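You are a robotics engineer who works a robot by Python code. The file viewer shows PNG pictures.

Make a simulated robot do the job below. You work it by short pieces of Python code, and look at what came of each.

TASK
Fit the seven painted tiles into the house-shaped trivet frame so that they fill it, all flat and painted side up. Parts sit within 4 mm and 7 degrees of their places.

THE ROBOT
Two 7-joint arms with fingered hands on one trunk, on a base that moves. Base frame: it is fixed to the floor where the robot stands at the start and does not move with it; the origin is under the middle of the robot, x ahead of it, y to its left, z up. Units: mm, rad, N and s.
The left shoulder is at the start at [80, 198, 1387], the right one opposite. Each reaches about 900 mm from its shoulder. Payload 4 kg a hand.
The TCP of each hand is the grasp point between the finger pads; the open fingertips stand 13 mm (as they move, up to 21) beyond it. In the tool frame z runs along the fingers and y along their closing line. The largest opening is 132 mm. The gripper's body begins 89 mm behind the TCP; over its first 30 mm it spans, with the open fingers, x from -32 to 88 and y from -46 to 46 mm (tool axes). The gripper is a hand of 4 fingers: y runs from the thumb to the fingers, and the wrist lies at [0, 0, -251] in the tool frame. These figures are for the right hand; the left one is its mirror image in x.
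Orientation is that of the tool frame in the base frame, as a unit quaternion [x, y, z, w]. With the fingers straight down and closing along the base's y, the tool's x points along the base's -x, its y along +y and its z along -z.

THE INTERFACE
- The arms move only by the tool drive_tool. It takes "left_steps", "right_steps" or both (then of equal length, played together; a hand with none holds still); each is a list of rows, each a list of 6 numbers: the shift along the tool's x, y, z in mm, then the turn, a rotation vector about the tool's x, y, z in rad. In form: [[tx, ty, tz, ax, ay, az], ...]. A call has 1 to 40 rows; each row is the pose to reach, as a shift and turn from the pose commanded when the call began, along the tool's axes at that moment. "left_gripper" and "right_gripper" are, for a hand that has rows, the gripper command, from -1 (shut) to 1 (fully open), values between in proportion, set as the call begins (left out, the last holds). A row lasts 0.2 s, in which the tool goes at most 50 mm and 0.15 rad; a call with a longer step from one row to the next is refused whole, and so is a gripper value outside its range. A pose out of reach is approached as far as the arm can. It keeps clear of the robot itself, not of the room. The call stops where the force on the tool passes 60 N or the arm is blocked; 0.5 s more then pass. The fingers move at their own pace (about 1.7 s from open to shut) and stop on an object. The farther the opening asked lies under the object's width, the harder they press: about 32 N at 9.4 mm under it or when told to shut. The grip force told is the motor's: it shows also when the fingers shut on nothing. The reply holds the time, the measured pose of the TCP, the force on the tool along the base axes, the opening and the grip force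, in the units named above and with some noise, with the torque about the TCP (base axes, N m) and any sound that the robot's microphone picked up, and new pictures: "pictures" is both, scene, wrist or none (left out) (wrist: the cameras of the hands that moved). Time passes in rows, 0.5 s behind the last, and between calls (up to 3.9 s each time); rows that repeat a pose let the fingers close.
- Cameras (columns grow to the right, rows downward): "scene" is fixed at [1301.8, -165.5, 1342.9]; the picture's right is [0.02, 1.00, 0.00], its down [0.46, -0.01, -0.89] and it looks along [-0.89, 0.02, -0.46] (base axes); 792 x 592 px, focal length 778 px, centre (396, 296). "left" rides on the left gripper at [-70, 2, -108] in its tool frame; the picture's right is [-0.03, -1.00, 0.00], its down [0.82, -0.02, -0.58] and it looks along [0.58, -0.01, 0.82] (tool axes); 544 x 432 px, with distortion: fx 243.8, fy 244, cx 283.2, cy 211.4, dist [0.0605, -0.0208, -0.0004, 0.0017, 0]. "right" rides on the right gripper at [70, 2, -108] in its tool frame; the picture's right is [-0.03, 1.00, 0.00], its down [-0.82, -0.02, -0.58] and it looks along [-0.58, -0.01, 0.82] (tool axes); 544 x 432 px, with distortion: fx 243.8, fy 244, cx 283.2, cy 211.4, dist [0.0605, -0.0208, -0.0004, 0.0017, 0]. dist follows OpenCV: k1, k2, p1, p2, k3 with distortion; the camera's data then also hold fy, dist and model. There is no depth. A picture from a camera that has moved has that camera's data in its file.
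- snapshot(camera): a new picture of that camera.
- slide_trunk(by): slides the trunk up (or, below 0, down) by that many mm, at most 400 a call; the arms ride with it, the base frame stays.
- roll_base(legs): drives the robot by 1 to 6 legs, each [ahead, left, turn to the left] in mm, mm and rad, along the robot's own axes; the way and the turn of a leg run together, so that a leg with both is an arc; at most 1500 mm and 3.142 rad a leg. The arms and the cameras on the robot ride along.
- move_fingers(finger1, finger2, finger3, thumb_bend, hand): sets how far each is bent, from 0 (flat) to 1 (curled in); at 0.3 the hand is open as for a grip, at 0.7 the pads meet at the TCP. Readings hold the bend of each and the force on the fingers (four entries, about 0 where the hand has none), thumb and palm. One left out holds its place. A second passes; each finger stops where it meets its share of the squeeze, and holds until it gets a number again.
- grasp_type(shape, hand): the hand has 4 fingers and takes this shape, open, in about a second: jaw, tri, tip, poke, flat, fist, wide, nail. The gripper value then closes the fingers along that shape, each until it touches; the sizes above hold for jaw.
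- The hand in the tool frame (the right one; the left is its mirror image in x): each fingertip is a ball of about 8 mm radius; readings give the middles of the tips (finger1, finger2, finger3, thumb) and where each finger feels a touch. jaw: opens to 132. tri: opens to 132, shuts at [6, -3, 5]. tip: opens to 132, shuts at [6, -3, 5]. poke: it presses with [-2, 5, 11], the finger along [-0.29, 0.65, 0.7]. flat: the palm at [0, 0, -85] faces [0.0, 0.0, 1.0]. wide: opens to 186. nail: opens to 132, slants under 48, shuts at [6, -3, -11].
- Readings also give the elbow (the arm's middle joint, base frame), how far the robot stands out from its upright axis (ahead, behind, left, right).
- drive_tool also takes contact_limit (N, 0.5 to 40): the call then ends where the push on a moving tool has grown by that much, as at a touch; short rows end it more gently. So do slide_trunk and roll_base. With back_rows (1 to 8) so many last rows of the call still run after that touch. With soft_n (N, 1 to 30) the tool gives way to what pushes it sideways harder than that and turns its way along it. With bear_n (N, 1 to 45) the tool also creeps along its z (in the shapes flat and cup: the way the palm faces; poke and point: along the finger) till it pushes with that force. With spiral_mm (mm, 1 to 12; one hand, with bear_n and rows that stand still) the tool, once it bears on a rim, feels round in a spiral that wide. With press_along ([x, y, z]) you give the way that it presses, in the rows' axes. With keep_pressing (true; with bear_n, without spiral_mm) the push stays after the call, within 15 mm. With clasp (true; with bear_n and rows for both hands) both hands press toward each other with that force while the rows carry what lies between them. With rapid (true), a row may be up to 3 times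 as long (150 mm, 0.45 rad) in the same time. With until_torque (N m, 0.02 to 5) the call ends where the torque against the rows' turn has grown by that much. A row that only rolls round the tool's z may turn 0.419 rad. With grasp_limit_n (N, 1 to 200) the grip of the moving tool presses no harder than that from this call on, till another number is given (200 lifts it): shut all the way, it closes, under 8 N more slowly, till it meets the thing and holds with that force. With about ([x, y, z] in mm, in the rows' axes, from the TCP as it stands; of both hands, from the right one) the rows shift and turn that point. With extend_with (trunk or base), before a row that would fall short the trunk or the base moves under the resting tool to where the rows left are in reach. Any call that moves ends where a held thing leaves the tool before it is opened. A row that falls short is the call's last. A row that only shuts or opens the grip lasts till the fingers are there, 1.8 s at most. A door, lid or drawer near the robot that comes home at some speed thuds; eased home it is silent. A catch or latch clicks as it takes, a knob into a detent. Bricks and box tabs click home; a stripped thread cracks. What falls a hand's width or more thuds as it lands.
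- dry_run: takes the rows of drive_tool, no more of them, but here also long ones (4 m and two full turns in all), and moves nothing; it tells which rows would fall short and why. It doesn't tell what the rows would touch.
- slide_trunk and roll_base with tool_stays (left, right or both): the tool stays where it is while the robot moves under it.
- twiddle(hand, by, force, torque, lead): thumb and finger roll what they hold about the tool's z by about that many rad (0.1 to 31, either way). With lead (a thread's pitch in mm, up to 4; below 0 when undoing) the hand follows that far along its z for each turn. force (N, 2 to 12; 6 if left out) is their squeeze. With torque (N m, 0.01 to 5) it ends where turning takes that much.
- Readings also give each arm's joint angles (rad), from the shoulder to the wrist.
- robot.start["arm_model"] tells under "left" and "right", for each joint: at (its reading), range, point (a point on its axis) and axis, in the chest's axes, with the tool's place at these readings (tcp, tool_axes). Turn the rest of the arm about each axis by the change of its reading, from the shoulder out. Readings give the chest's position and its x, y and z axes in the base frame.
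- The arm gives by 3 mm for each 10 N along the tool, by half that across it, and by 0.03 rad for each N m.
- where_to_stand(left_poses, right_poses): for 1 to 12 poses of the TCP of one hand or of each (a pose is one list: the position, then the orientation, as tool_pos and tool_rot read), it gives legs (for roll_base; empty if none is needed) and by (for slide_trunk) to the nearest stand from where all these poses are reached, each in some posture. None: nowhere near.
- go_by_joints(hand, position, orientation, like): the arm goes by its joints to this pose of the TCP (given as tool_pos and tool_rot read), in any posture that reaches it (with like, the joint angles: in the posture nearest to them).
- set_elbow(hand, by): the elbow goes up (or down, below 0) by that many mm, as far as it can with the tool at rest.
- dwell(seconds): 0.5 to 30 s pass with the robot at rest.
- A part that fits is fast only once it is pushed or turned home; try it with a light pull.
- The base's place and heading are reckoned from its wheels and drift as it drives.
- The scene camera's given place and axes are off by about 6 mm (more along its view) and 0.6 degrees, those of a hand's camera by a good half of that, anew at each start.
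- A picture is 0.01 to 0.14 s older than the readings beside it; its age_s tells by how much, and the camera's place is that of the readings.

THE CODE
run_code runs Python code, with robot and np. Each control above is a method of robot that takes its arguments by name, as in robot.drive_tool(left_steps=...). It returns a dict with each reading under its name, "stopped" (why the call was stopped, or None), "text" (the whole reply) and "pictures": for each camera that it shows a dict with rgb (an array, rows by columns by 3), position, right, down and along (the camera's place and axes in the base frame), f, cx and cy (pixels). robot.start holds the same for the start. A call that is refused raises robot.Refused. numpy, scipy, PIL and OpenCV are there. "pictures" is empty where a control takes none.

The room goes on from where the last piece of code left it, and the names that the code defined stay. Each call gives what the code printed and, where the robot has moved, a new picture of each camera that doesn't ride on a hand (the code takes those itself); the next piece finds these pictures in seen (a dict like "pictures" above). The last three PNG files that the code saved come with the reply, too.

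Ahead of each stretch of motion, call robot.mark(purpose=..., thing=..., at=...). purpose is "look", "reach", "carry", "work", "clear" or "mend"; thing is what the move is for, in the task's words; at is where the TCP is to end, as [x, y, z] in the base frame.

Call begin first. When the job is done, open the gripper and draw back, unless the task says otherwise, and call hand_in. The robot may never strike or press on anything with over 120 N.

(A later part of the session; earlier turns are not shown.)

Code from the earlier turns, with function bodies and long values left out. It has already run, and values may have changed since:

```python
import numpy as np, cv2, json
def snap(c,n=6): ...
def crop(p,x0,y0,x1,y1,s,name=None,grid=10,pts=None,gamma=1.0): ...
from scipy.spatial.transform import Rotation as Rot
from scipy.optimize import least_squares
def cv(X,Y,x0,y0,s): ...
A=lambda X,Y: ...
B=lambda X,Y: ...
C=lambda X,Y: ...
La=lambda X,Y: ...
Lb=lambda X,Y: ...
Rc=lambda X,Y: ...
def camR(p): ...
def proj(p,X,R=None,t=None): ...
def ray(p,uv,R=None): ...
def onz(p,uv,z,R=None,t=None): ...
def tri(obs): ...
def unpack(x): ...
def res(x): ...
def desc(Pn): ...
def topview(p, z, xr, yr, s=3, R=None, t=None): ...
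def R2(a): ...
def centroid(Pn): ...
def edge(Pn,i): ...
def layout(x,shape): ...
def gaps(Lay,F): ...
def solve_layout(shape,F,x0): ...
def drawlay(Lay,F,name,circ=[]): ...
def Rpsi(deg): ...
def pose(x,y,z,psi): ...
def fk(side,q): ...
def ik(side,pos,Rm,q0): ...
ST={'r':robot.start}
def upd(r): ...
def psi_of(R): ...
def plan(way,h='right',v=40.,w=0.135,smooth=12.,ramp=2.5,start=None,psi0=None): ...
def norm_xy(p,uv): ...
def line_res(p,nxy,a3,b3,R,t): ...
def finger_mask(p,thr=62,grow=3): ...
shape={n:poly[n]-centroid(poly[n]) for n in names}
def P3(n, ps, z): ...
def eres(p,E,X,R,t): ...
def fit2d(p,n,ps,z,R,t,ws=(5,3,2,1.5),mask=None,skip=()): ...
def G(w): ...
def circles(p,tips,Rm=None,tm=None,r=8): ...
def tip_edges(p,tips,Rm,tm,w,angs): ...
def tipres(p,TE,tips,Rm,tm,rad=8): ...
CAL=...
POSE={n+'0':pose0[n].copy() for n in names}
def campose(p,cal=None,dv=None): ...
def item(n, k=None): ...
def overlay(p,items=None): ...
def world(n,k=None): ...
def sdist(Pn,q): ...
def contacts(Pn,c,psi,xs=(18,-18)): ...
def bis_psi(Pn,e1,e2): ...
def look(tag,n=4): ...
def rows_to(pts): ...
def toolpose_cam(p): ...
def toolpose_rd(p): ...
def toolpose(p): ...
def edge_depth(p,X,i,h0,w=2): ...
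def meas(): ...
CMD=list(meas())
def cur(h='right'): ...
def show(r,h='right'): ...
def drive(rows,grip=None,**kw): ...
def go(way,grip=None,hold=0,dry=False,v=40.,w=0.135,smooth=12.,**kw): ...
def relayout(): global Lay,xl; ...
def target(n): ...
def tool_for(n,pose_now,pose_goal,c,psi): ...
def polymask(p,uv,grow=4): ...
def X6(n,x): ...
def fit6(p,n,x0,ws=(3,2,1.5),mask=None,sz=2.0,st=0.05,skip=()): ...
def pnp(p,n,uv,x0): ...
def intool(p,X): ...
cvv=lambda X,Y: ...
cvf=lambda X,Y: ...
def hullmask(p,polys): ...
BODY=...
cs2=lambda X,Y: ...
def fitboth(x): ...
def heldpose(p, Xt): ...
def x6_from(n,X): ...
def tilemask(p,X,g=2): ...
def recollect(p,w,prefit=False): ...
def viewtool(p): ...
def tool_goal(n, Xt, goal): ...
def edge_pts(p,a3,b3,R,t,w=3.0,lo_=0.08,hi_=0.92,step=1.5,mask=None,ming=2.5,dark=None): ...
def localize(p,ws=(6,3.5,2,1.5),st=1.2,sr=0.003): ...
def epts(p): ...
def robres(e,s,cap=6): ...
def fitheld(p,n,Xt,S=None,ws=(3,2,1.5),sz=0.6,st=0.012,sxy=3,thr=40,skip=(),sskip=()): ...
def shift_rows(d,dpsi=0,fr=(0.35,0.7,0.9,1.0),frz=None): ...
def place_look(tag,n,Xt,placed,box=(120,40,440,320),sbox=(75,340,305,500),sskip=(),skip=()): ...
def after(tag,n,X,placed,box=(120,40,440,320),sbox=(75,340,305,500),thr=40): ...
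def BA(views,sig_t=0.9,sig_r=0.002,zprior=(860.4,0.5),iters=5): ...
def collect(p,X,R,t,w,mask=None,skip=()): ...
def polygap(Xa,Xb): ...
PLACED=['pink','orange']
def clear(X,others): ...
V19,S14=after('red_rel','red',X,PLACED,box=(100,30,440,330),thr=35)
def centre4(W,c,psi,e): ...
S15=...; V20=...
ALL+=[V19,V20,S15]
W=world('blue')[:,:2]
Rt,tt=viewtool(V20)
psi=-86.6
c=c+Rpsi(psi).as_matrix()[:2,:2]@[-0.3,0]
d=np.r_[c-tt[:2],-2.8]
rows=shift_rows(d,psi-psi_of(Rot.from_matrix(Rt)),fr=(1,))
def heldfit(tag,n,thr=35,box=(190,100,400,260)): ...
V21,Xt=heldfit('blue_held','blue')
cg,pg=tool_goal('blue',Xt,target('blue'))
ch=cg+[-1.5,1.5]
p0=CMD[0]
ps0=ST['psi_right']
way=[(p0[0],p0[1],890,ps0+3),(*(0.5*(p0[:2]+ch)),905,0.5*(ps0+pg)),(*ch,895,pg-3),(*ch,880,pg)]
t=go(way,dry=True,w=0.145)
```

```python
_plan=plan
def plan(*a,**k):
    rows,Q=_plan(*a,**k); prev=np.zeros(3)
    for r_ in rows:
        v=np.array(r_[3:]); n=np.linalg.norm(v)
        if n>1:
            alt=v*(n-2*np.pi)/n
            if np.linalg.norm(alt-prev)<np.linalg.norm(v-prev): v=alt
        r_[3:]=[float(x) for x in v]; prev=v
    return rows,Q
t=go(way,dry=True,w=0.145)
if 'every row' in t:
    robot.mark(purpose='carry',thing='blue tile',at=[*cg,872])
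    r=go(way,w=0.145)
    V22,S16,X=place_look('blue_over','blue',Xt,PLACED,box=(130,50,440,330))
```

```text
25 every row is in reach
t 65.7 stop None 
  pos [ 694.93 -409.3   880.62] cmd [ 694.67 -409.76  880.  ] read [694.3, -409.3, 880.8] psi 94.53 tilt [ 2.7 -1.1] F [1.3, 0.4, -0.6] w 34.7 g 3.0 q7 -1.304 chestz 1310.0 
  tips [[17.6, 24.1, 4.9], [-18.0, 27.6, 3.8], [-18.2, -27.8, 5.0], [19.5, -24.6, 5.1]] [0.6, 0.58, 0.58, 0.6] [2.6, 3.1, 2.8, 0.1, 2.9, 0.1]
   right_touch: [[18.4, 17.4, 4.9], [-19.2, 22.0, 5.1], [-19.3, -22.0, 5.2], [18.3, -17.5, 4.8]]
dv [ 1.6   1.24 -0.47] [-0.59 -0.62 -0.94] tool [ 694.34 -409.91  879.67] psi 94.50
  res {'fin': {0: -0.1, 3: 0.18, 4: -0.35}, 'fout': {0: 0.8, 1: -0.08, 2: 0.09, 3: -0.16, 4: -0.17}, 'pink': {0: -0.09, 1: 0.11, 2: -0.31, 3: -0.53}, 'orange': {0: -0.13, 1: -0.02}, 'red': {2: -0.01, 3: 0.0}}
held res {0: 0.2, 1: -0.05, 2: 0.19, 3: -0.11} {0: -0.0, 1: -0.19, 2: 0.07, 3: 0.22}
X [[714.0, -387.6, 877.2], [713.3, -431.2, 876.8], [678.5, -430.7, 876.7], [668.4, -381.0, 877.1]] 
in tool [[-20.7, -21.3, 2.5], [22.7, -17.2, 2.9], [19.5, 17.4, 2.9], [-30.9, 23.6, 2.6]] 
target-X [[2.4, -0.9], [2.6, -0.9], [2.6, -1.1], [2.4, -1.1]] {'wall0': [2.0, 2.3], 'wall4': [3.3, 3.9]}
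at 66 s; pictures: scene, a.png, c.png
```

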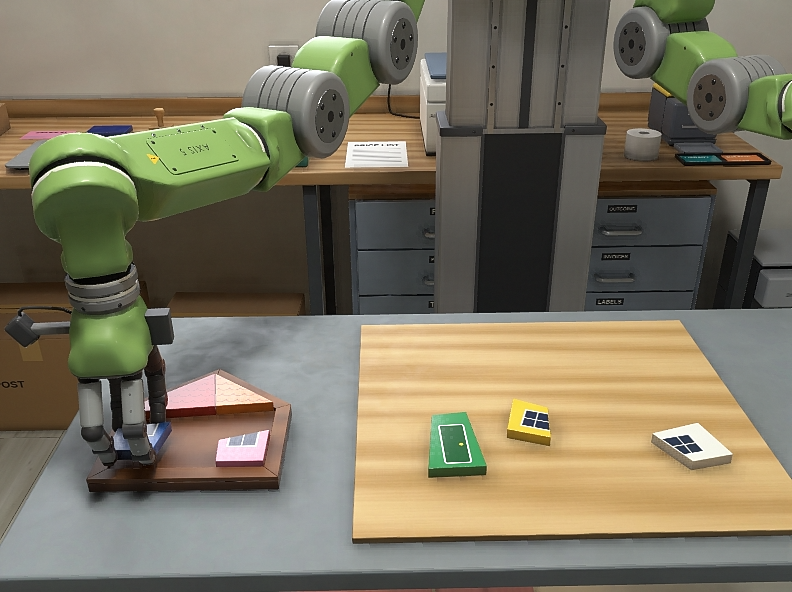

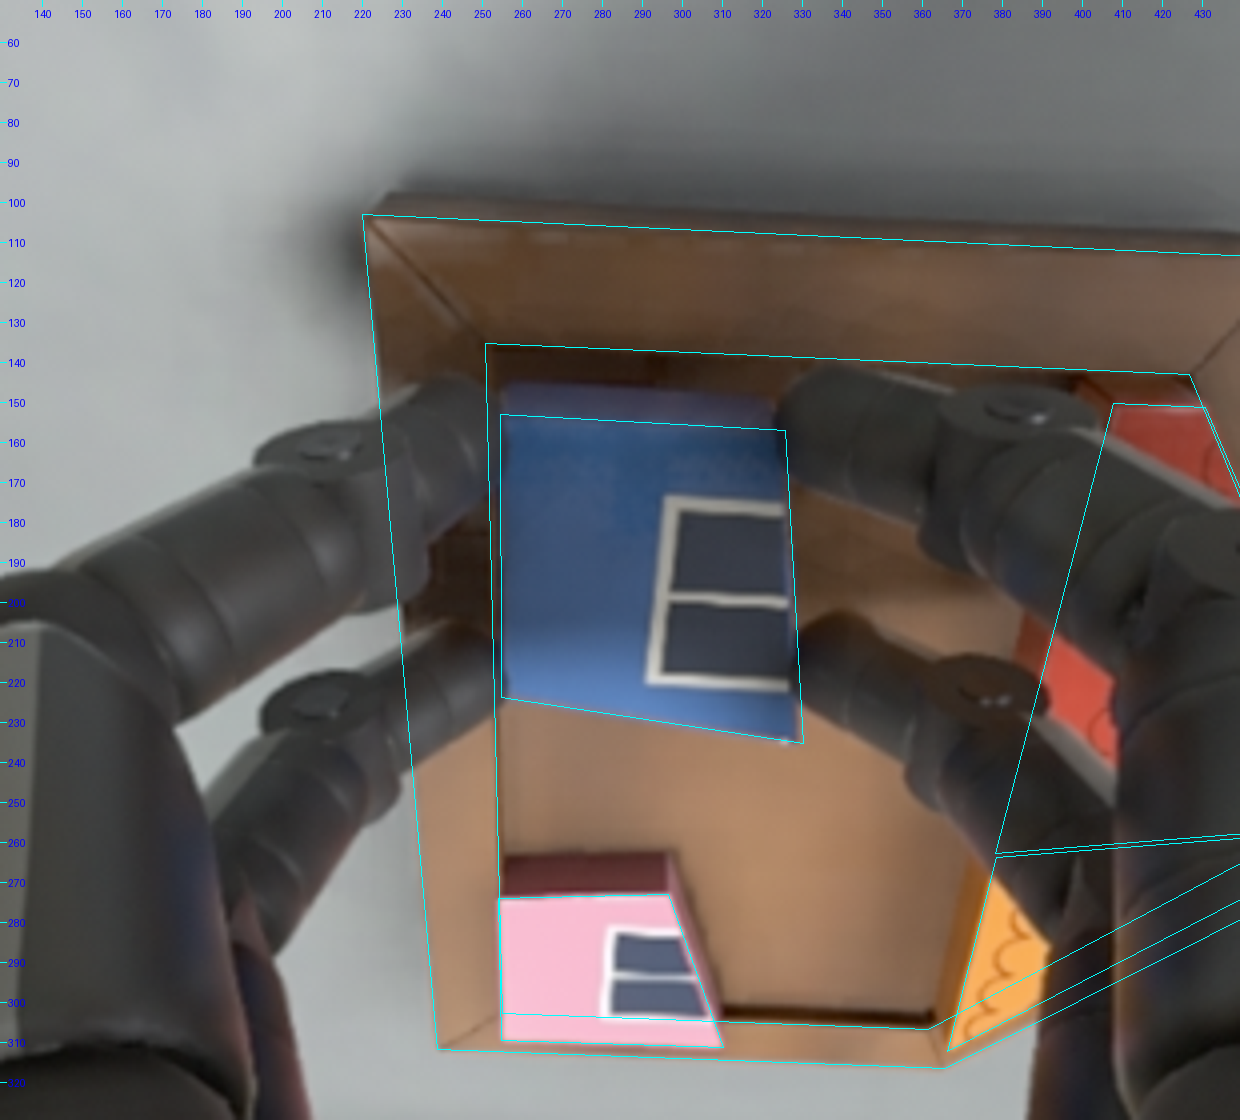

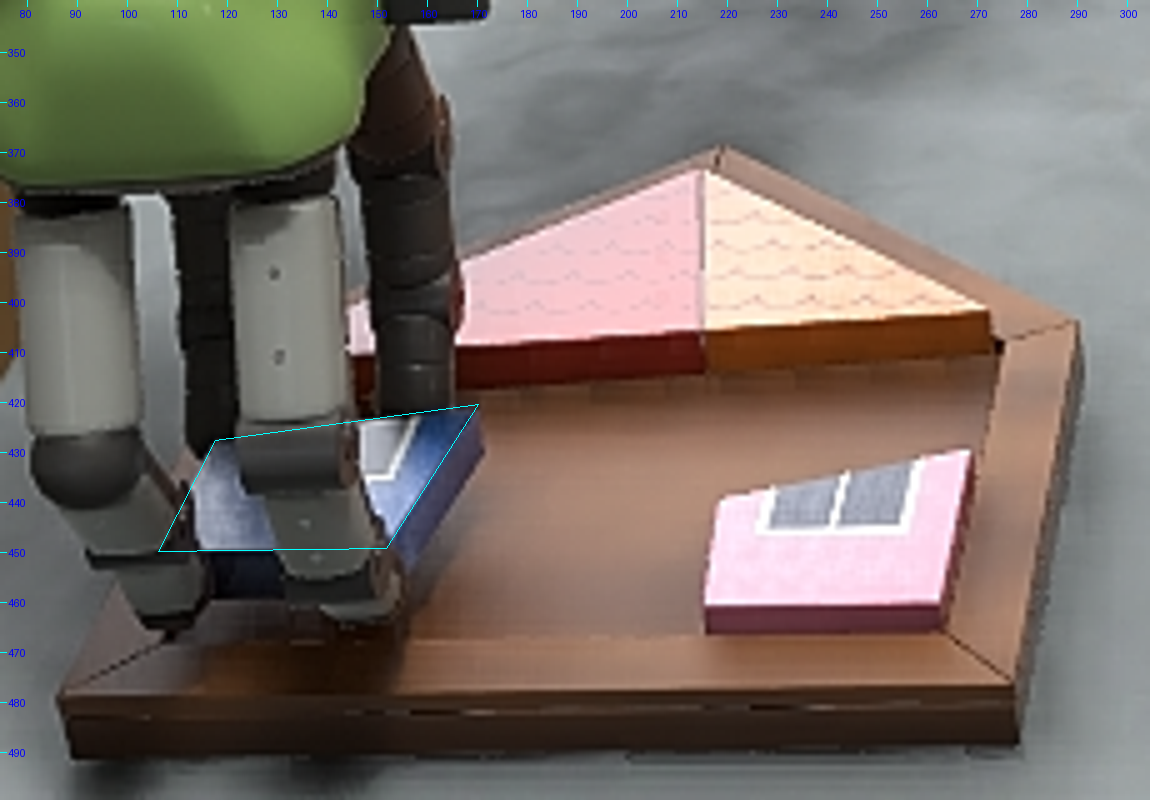

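```python
Xt=intool(V22,X)
r=drive(shift_rows([2.3,-0.9,-7.3],0.5,fr=(0.5,0.9,1,1),frz=(0.35,0.7,0.9,1)),contact_limit=2.5)
V23,S17,X=place_look('blue_down','blue',Xt,PLACED,box=(130,50,440,330))
```

```text
t 67.0 stop None 
  pos [ 697.14 -410.41  872.92] cmd [ 696.97 -410.66  872.7 ] read [696.6, -410.5, 873.0] psi 94.94 tilt [ 1.3 -0.4] F [0.5, -0.2, 0.1] w 34.7 g 3.2 q7 -1.286 chestz 1310.0 
  tips [[17.6, 24.1, 4.9], [-18.0, 27.6, 3.8], [-18.2, -27.8, 5.0], [19.5, -24.6, 5.1]] [0.6, 0.58, 0.58, 0.6] [2.6, 3.2, 3.3, 0.1, 2.9, 0.0]
   right_touch: [[17.8, 17.9, 5.3], [-18.8, 22.1, 5.5], [-19.5, -21.5, 7.2], [17.4, -18.3, 4.5]]
dv [0.87 1.41 1.14] [-0.37  0.22 -0.79] tool [ 696.77 -410.19  872.13] psi 95.01
  res {'fin': {3: 0.21, 4: -0.07}, 'fout': {0: 0.82, 1: -0.03, 2: 0.13, 3: -0.09, 4: -0.18}, 'pink': {0: -0.17, 1: 0.01, 2: -0.39, 3: -0.38}, 'orange': {0: -0.11, 1: -0.11}, 'red': {1: 0.16, 2: -0.11}}
held res {0: 0.44, 1: -0.25, 2: 0.15, 3: -0.1} {0: 0.02, 1: 0.26, 2: -0.04, 3: -0.24}
X [[716.4, -387.8, 869.4], [715.5, -431.3, 868.7], [680.7, -430.6, 868.4], [670.8, -380.8, 869.1]] 
in tool [[-20.6, -21.5, 2.8], [22.7, -16.8, 3.4], [18.9, 17.8, 3.7], [-31.5, 23.3, 3.1]] 
target-X [[0.0, -0.8], [0.4, -0.8], [0.4, -1.2], [-0.1, -1.3]] {'wall0': [1.9, 2.4], 'wall4': [0.9, 1.7]}
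at 67 s; pictures: scene, a.png, c.png
```

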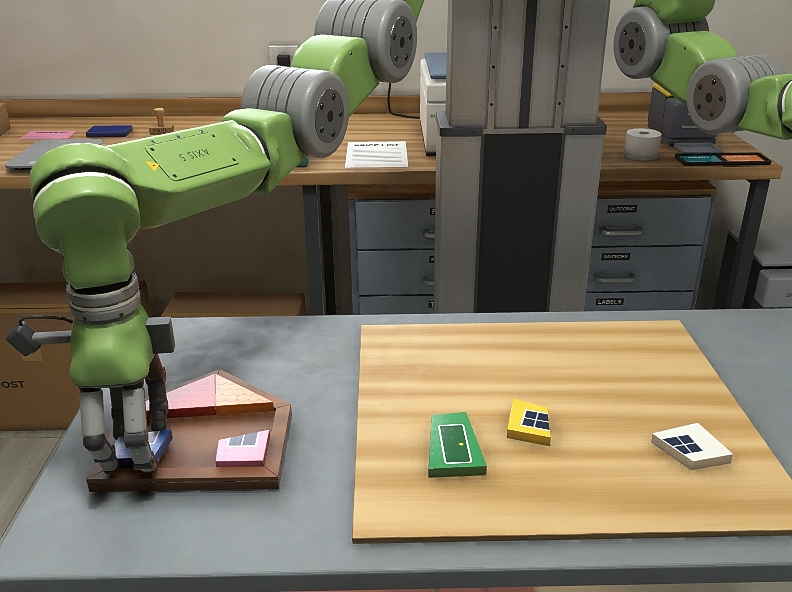

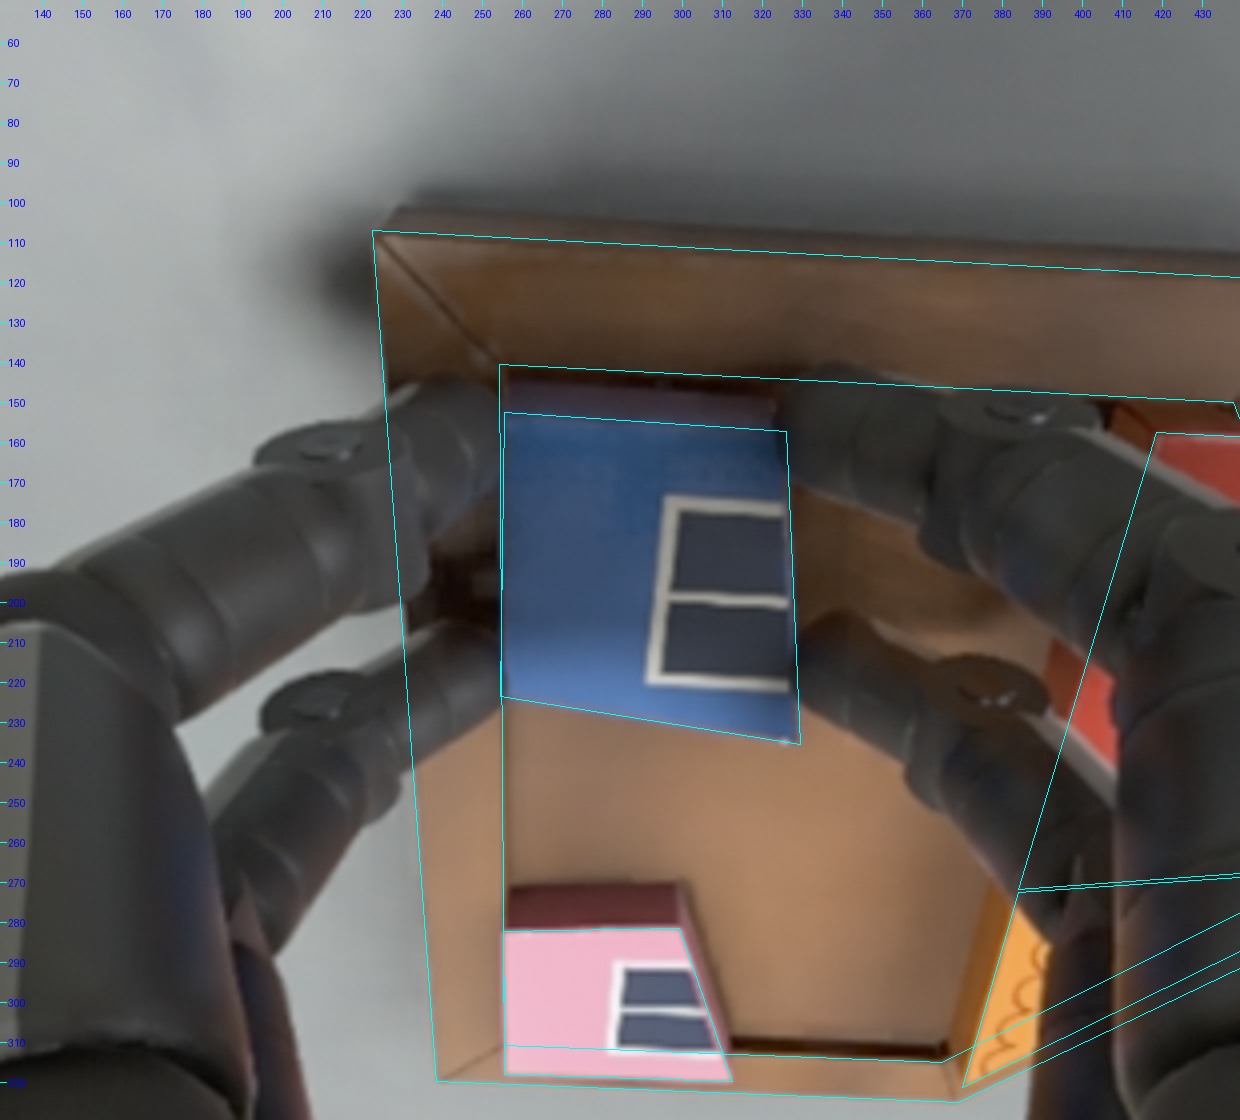

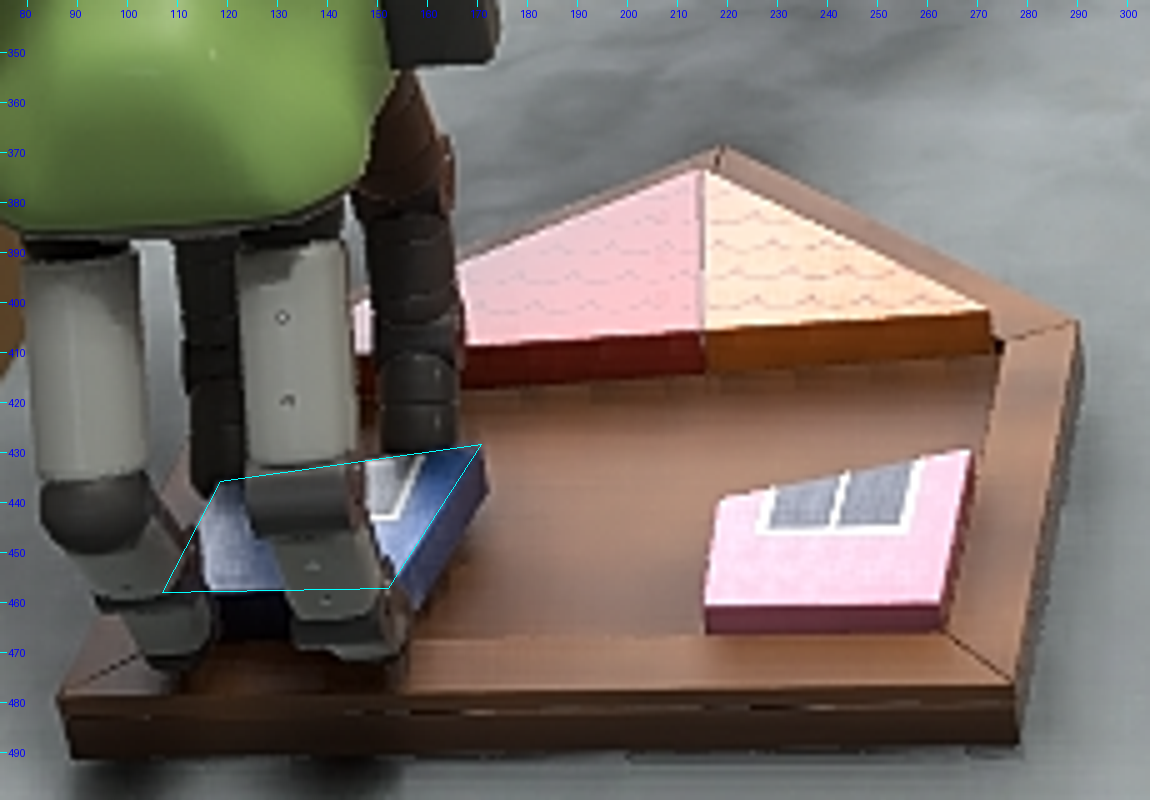

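```python
r=drive(shift_rows([0.1,-0.9,0.1],0.3,fr=(1,)))
robot.mark(purpose='clear',thing='blue tile',at=list(CMD[0]))
r=drive([[0]*6],grip=G(52)); ST['psi_right']=psi_of(CMD[1])
V24,S18=after('blue_rel','blue',X+[0.1,-0.9,0],PLACED,box=(130,50,440,330),thr=35)
```

```text
t 67.4 stop None 
  pos [ 696.63 -411.54  872.77] cmd [ 697.07 -411.56  872.8 ] read [695.8, -412.2, 872.6] psi 95.55 tilt [-0.5  0.2] F [0.4, 0.1, -1.1] w 34.5 g 2.6 q7 -1.297 chestz 1310.0 
  tips [[17.6, 24.1, 4.9], [-18.0, 27.6, 3.8], [-18.2, -27.8, 5.0], [19.5, -24.6, 5.1]] [0.6, 0.58, 0.58, 0.6] [2.6, 3.1, 3.2, 0.1, 2.8, 0.0]
   right_touch: [[17.9, 17.5, 4.3], [-19.2, 21.3, 5.1], [-18.7, -21.7, 5.8], [18.4, -17.3, 4.5]]
t 68.9 stop None 
  pos [ 696.53 -411.61  872.81] cmd [ 697.07 -411.56  872.8 ] read [695.7, -412.3, 872.6] psi 95.49 tilt [-0.7  0. ] F [0.1, 0.5, 0.6] w 53.3 g 0.1 q7 -1.297 chestz 1310.0 
  tips [[18.1, 34.3, 5.2], [-17.7, 33.6, 6.8], [-18.3, -37.9, 5.0], [19.3, -33.2, 6.7]] [0.53, 0.54, 0.52, 0.55] [0.4, 0.0, 0.6, 0.0, 0.1, 0.1]
   right_touch: [[21.1, 35.9, 14.8], -, [-23.7, -39.0, 14.8], -]
dv [ 3.36 -0.01  0.65] [-0.05 -0.06 -1.03] tool [ 696.48 -411.67  871.78] psi 95.53
  res {'fin': {3: 0.2, 4: -0.65}, 'fout': {0: 0.4, 1: -0.04, 3: -0.21, 4: -0.33}, 'pink': {0: -0.09, 1: 0.33, 2: -0.21, 3: -0.37}, 'orange': {0: -0.02, 1: -0.09}, 'red': {1: 0.19}}
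err 0.3714115875469771 X [[715.3, -388.6, 864.4], [715.6, -432.1, 864.4], [680.8, -432.4, 864.4], [669.5, -382.9, 864.4]] 
target-X [[1.2, -0.0], [0.3, -0.0], [0.3, 0.6], [1.3, 0.8]] {'wall0': [0.6, 1.1], 'wall4': [1.6, 2.0]}
at 69 s; pictures: scene, a.png, c.png
```

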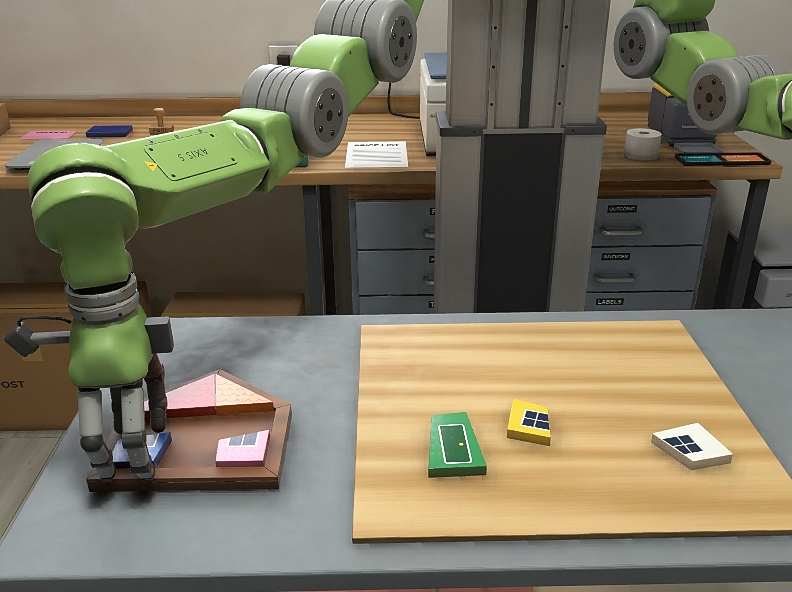

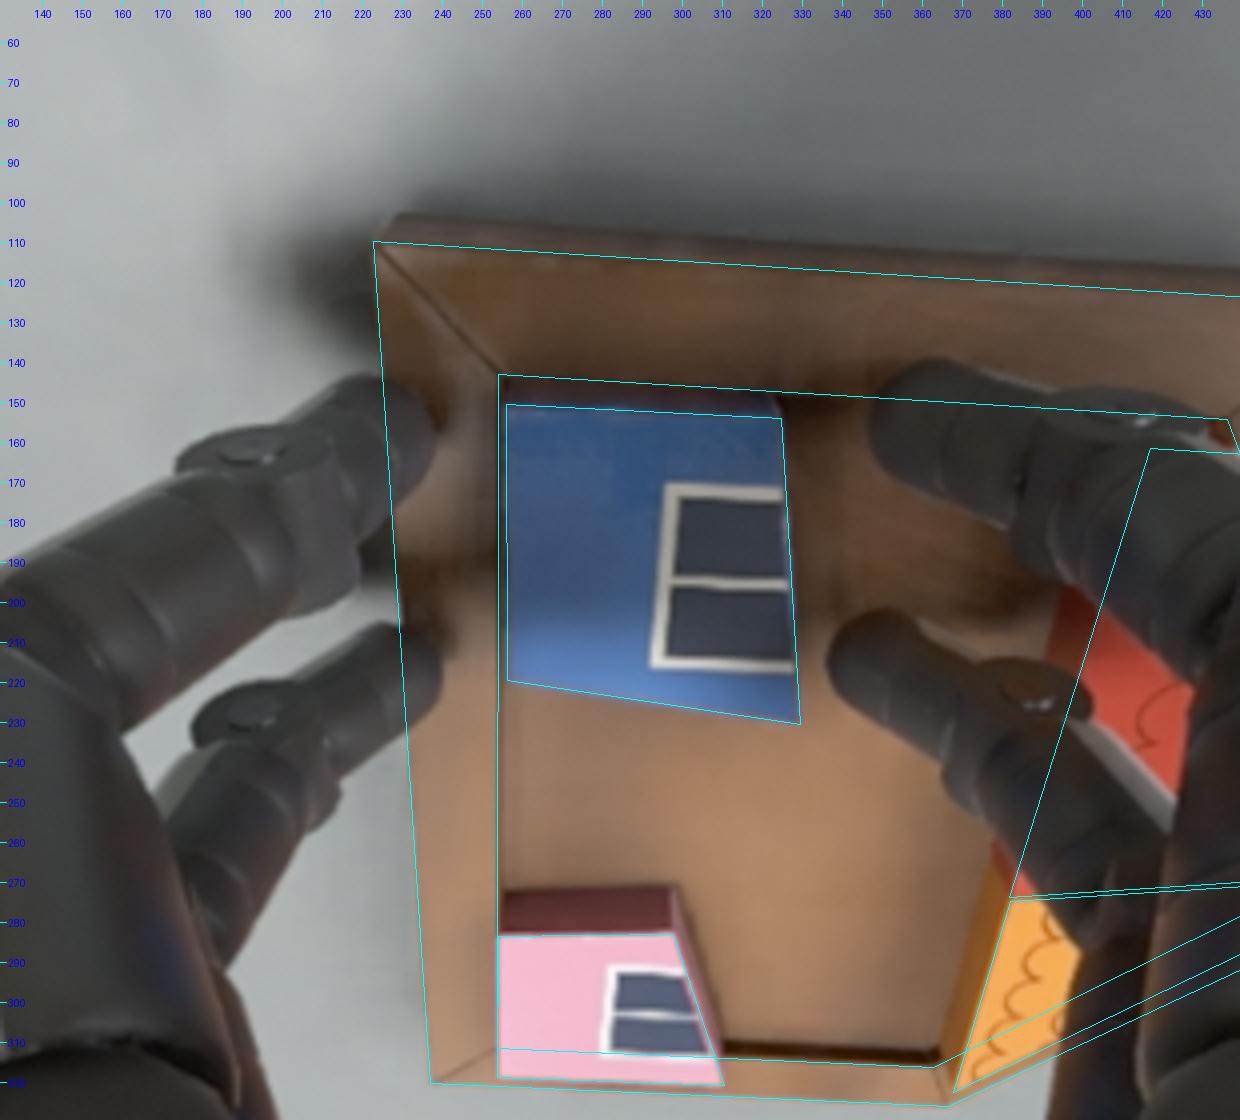

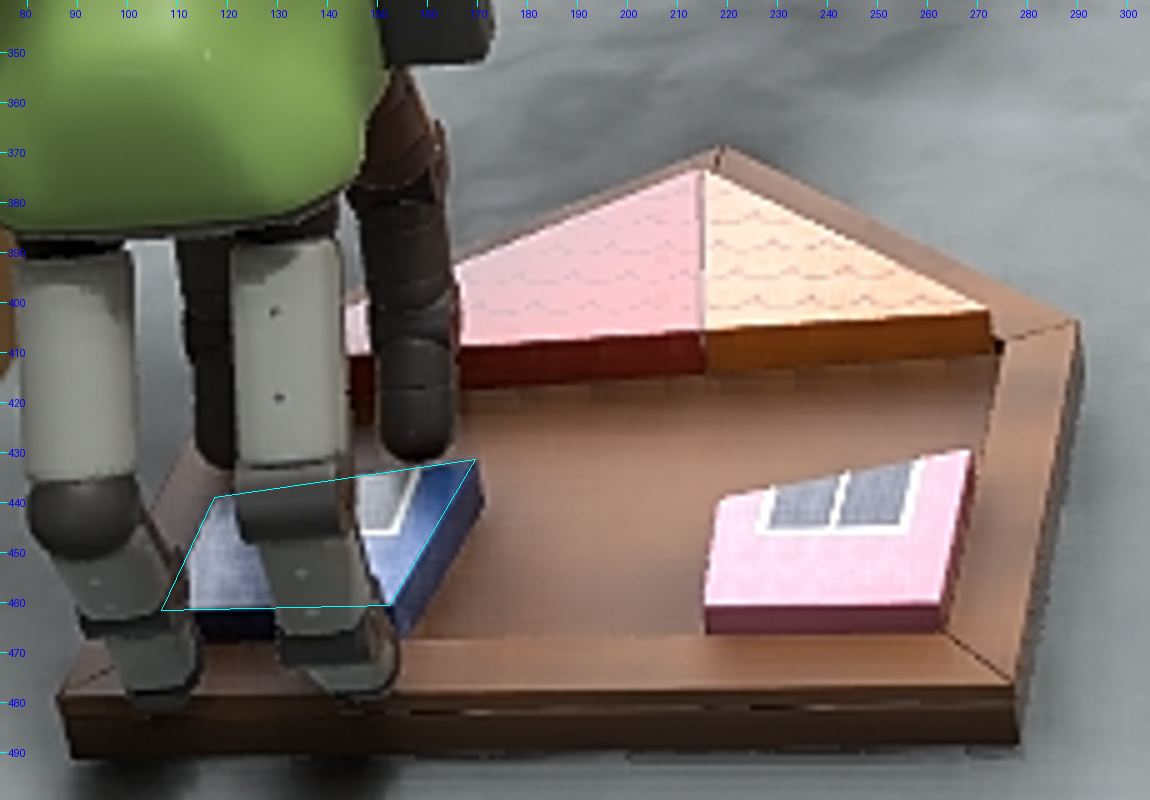

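```python
Tg=P3('blue',target('blue'),CAL['zp']); Tg[:,:2]+=[0.8,-0.2]
Tt=intool(V24,Tg); Nt=intool(V24,world('blue','blue1')); print(Tt,Nt)
tips=np.array([[18.2,34.0],[-17.9,33.8]]); h=Tt[:,2].mean()+0.9-5.5; re=np.sqrt(8.2**2-h*h); print(h,re)
def f(x):
    q=tips@R2(x[2]).T+x[:2]
    return [sdist(Tt[:,:2],q[0])[0]-(re-0.2),sdist(Tt[:,:2],q[1])[0]-(re-0.2),0.3*(q[0][0]-15.5)]
dd=least_squares(f,[0,-6,-0.1]).x; print(dd,tips@R2(dd[2]).T+dd[:2])
robot.mark(purpose='work',thing='blue tile',at=list(CMD[0]+CMD[1].apply([dd[0],dd[1],-0.9])))
r=drive([[dd[0]*g,dd[1]*f_,-0.9,0,0,dd[2]*g] for f_,g in ((0.15,0.3),(0.45,0.75),(0.7,1),(0.88,1),(1.0,1))],contact_limit=2.5); ST['psi_right']=psi_of(CMD[1])
V25,S19=after('blue_push','blue',Tg,PLACED,box=(130,50,440,330),thr=35)
```

```text
[[-20.75 -22.86   7.42]
 [ 22.54 -18.14   7.27]
 [ 18.84  16.44   7.3 ]
 [-31.6   21.97   7.47]] [[-21.17 -20.93   7.42]
 [ 22.2  -17.03   7.27]
 [ 19.15  17.62   7.3 ]
 [-31.19  24.09   7.47]]
2.7641931609642025 7.72005415582551
[-6.47 -7.32 -0.11] [[ 15.5   24.37]
 [-20.39  28.3 ]]
t 70.1 stop None 
  pos [ 704.08 -404.9   874.38] cmd [ 703.75 -404.43  873.7 ] read [702.5, -405.3, 874.9] psi 102.23 tilt [-2.5  1.5] F [-1.3, 0.2, 0.2] w 51.7 g 0.1 q7 -1.393 chestz 1310.0 
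  tips [[17.9, 34.0, 4.9], [-17.7, 33.6, 6.8], [-17.8, -34.6, 4.7], [19.3, -33.2, 6.7]] [0.54, 0.54, 0.54, 0.55] [0.0, 0.2, 0.0, 0.1, 0.1, 0.0]
dv [2.25 0.89 0.01] [-1.58  0.59 -1.03] tool [ 702.51 -404.31  873.35] psi 102.23
  res {'fin': {3: 0.25, 4: -0.33}, 'fout': {0: 1.19, 1: -0.05, 3: -0.14, 4: -0.16}, 'pink': {0: -0.21, 1: 0.15, 2: -0.21, 3: -0.71}, 'orange': {0: -0.12, 1: -0.12}, 'red': {1: 0.11, 2: -0.08}}
err 0.2249586550580099 X [[716.0, -388.3, 864.4], [716.4, -431.8, 864.4], [681.6, -432.2, 864.4], [670.2, -382.8, 864.4]] 
target-X [[0.5, -0.3], [-0.5, -0.3], [-0.5, 0.4], [0.6, 0.7]] {'wall0': [0.8, 1.4], 'wall4': [0.8, 1.3]}
at 70 s; pictures: scene, a.png, c.png
```

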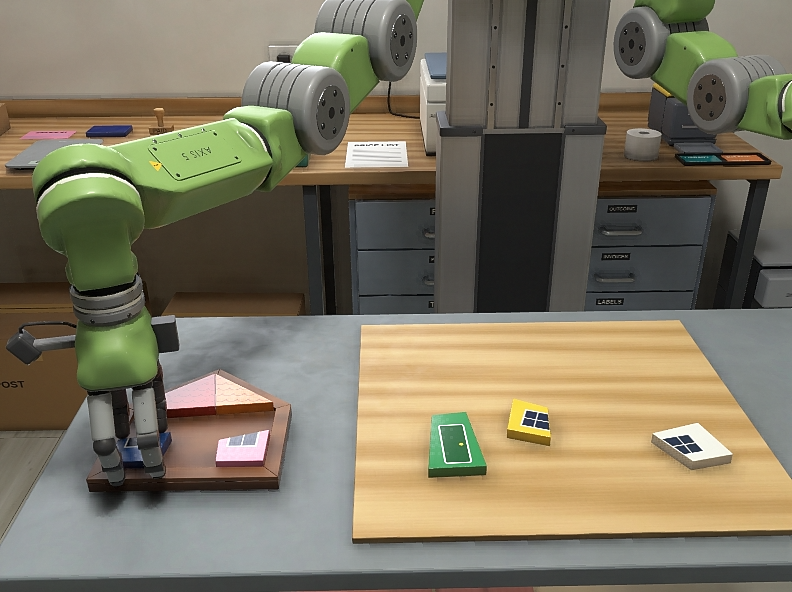

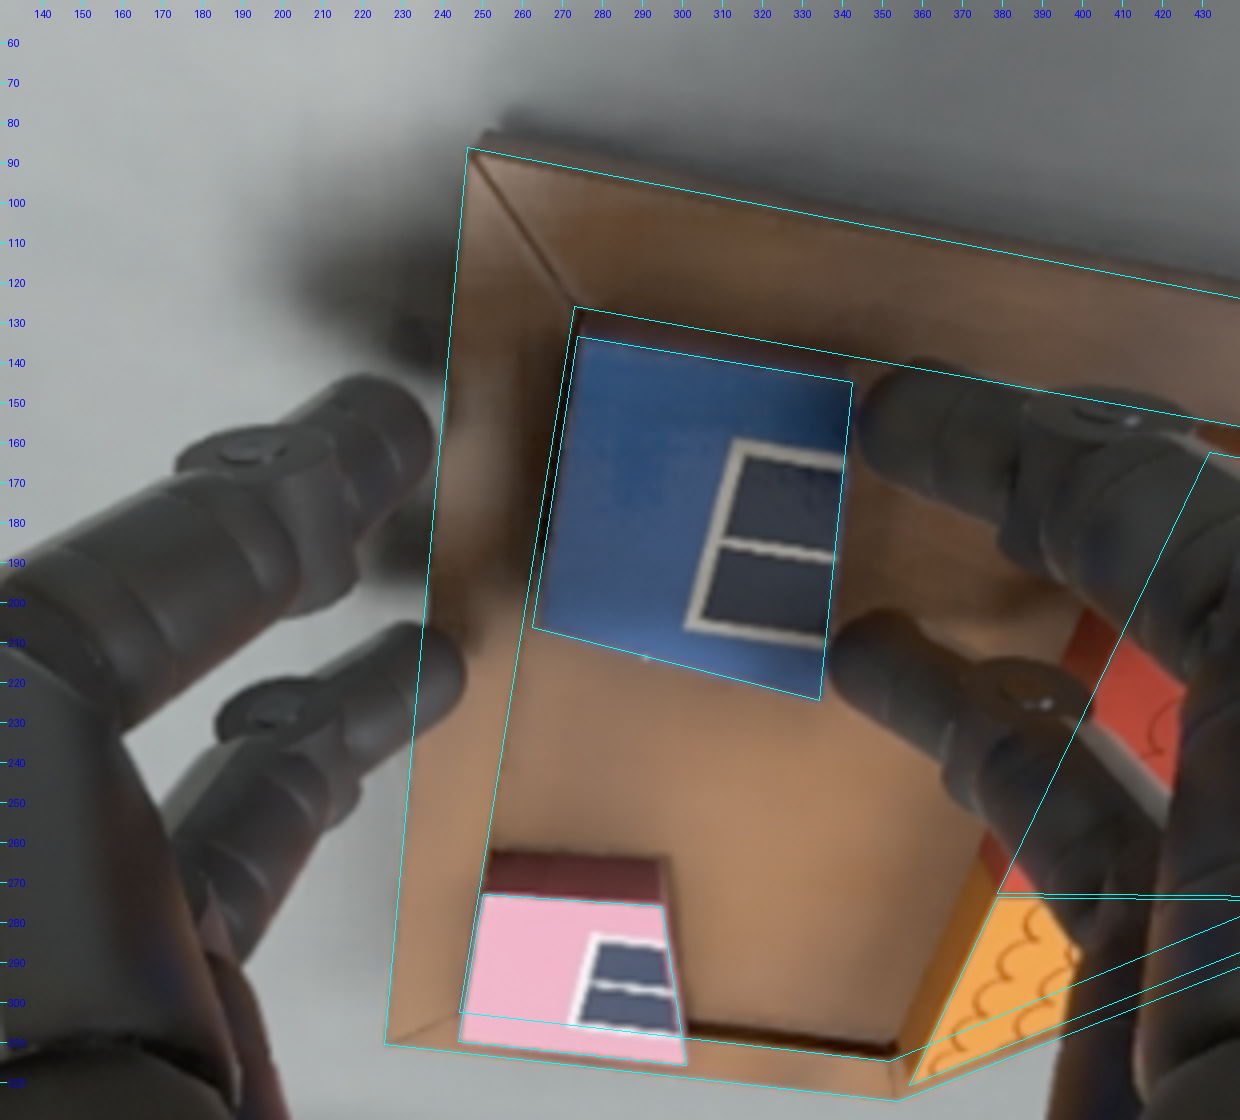

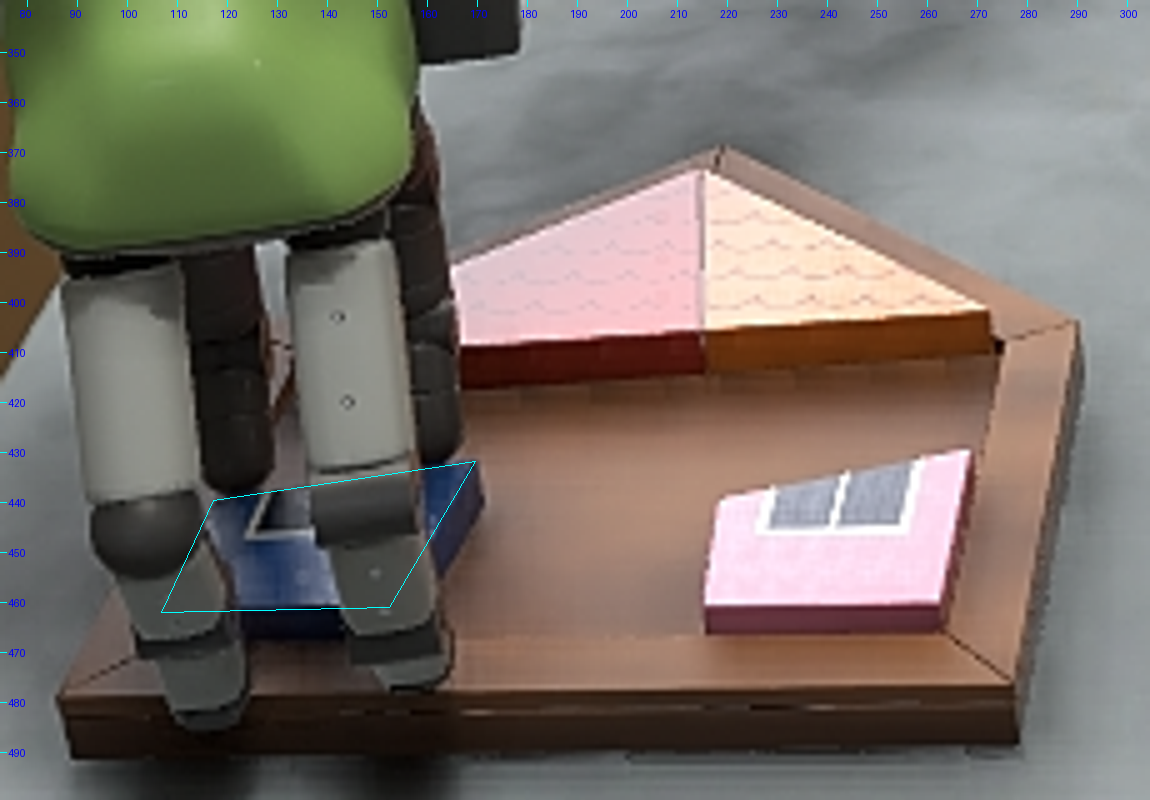

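```python
PLACED.append('blue')
def pinch_pose(W,e1,e2,near):
    psi=bis_psi(W,e1,e2); psi=(psi-near+90)%180-90+near; M=Rpsi(psi).as_matrix()[:2,:2]; c=centroid(W)-M@[18,0]
    for it in range(2):
        cs_=contacts(W,c,psi,xs=(18,)); c=c+M@[0,np.mean([a_[1] for a_ in cs_])]
    return c,psi,contacts(W,c,psi,xs=(18,))
W=world('yellow')[:,:2]; c,psi,cs_=pinch_pose(W,0,2,66); print(c,psi,cs_)
p0=CMD[0].copy(); ps0=ST['psi_right']
robot.mark(purpose='work',thing='blue tile',at=list(p0+[1.0,0.2,0]))
r=drive(shift_rows([1.0,0.2,-0.3],fr=(1,)),contact_limit=2.5)
V26,S20=after('blue_push2','blue',world('blue','blue1'),PLACED[:-1],box=(130,50,440,330),thr=35)
p0=CMD[0].copy()
way=[(p0[0]-2,p0[1],878,ps0),(p0[0]-4,p0[1]+2,895,ps0),(*(0.5*(p0[:2]+c)),910,0.5*(ps0+psi)),(*c,893,psi)]
t=go(way,dry=True)
if 'every row' in t:
    robot.mark(purpose='reach',thing='yellow tile',at=[*c,864])
    r=go(way,smooth=8)
    bend=lambda y:0.3+(74-y)/165.
    b=bend(abs(cs_[0][1])+8)
    r=upd(robot.move_fingers(finger1=b,finger2=0.1,finger3=0.1,thumb_bend=b,hand='right')); show(r)
    V27=look('yellow_pre'); V27['items']=[item('yellow')]
    crop(V27,0,0,544,432,2,'b.png',pts=overlay(V27),gamma=0.8,grid=50)
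```

```text
[656.56   3.05] 66.54758792787408 [(18, np.float64(34.3), 'edge', 0, np.float64(24.4), np.float64(14.6)), (18, np.float64(-34.3), 'edge', 2, np.float64(28.6), np.float64(15.6))]
t 70.6 stop None 
  pos [ 704.57 -404.44  872.63] cmd [ 704.75 -404.23  873.4 ] read [703.3, -405.0, 872.8] psi 102.19 tilt [-3.1  2.1] F [-0.8, 0.0, 0.7] w 51.7 g 0.1 q7 -1.388 chestz 1310.0 
  tips [[17.9, 34.0, 4.9], [-17.7, 33.6, 6.8], [-17.8, -34.6, 4.7], [19.3, -33.2, 6.7]] [0.54, 0.54, 0.54, 0.55] [0.2, 0.1, 0.0, 0.1, 0.1, 0.0]
dv [ 3.12  0.27 -0.61] [-0.82  0.4   0.52] tool [ 703.75 -404.04  873.15] psi 102.15
  res {'fin': {3: 0.24, 4: -0.27}, 'fout': {0: 1.0, 1: -0.04, 3: -0.15, 4: -0.17}, 'pink': {0: -0.17, 1: 0.13, 2: -0.32, 3: -0.76}, 'orange': {0: -0.14, 1: -0.13}, 'red': {1: 0.12, 2: -0.12}}
err 0.2033572981092881 X [[716.4, -388.5, 864.4], [716.2, -432.1, 864.4], [681.4, -432.0, 864.4], [670.7, -382.4, 864.4]] 
target-X [[0.1, -0.1], [-0.3, -0.1], [-0.3, 0.2], [0.1, 0.3]] {'wall0': [1.0, 1.1], 'wall4': [0.9, 1.0]}
14 every row is in reach
t 74.4 stop None 
  pos [655.3    0.84 893.23] cmd [656.56   3.05 893.  ] read [654.7, 1.1, 894.0] psi 66.62 tilt [-1.9  2.6] F [0.2, 0.5, 0.1] w 51.7 g 0.0 q7 -0.387 chestz 1310.5 
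  tips [[17.9, 34.0, 4.9], [-17.7, 33.6, 6.8], [-17.8, -34.6, 4.7], [19.3, -33.2, 6.7]] [0.54, 0.54, 0.54, 0.55] [0.0, 0.1, 0.1, 0.0, 0.0, 0.0]
t 75.7 stop None 
  pos [655.4    0.32 893.43] cmd [656.56   3.05 893.  ] read [654.8, 0.6, 894.2] psi 66.62 tilt [-1.9  2.5] F [1.4, -0.8, 1.0] w 69.7 g 0.2 q7 -0.389 chestz 1310.5 
  tips [[18.3, 42.4, 4.8], [-18.7, 42.4, 5.1], [-18.3, -42.0, 5.3], [19.0, -42.2, 6.1]] [0.49, 0.49, 0.49, 0.49] [0.0, 0.0, 0.0, 0.0, 0.0, 0.0]
at 76 s; pictures: scene, a.png, c.png, b.png
```

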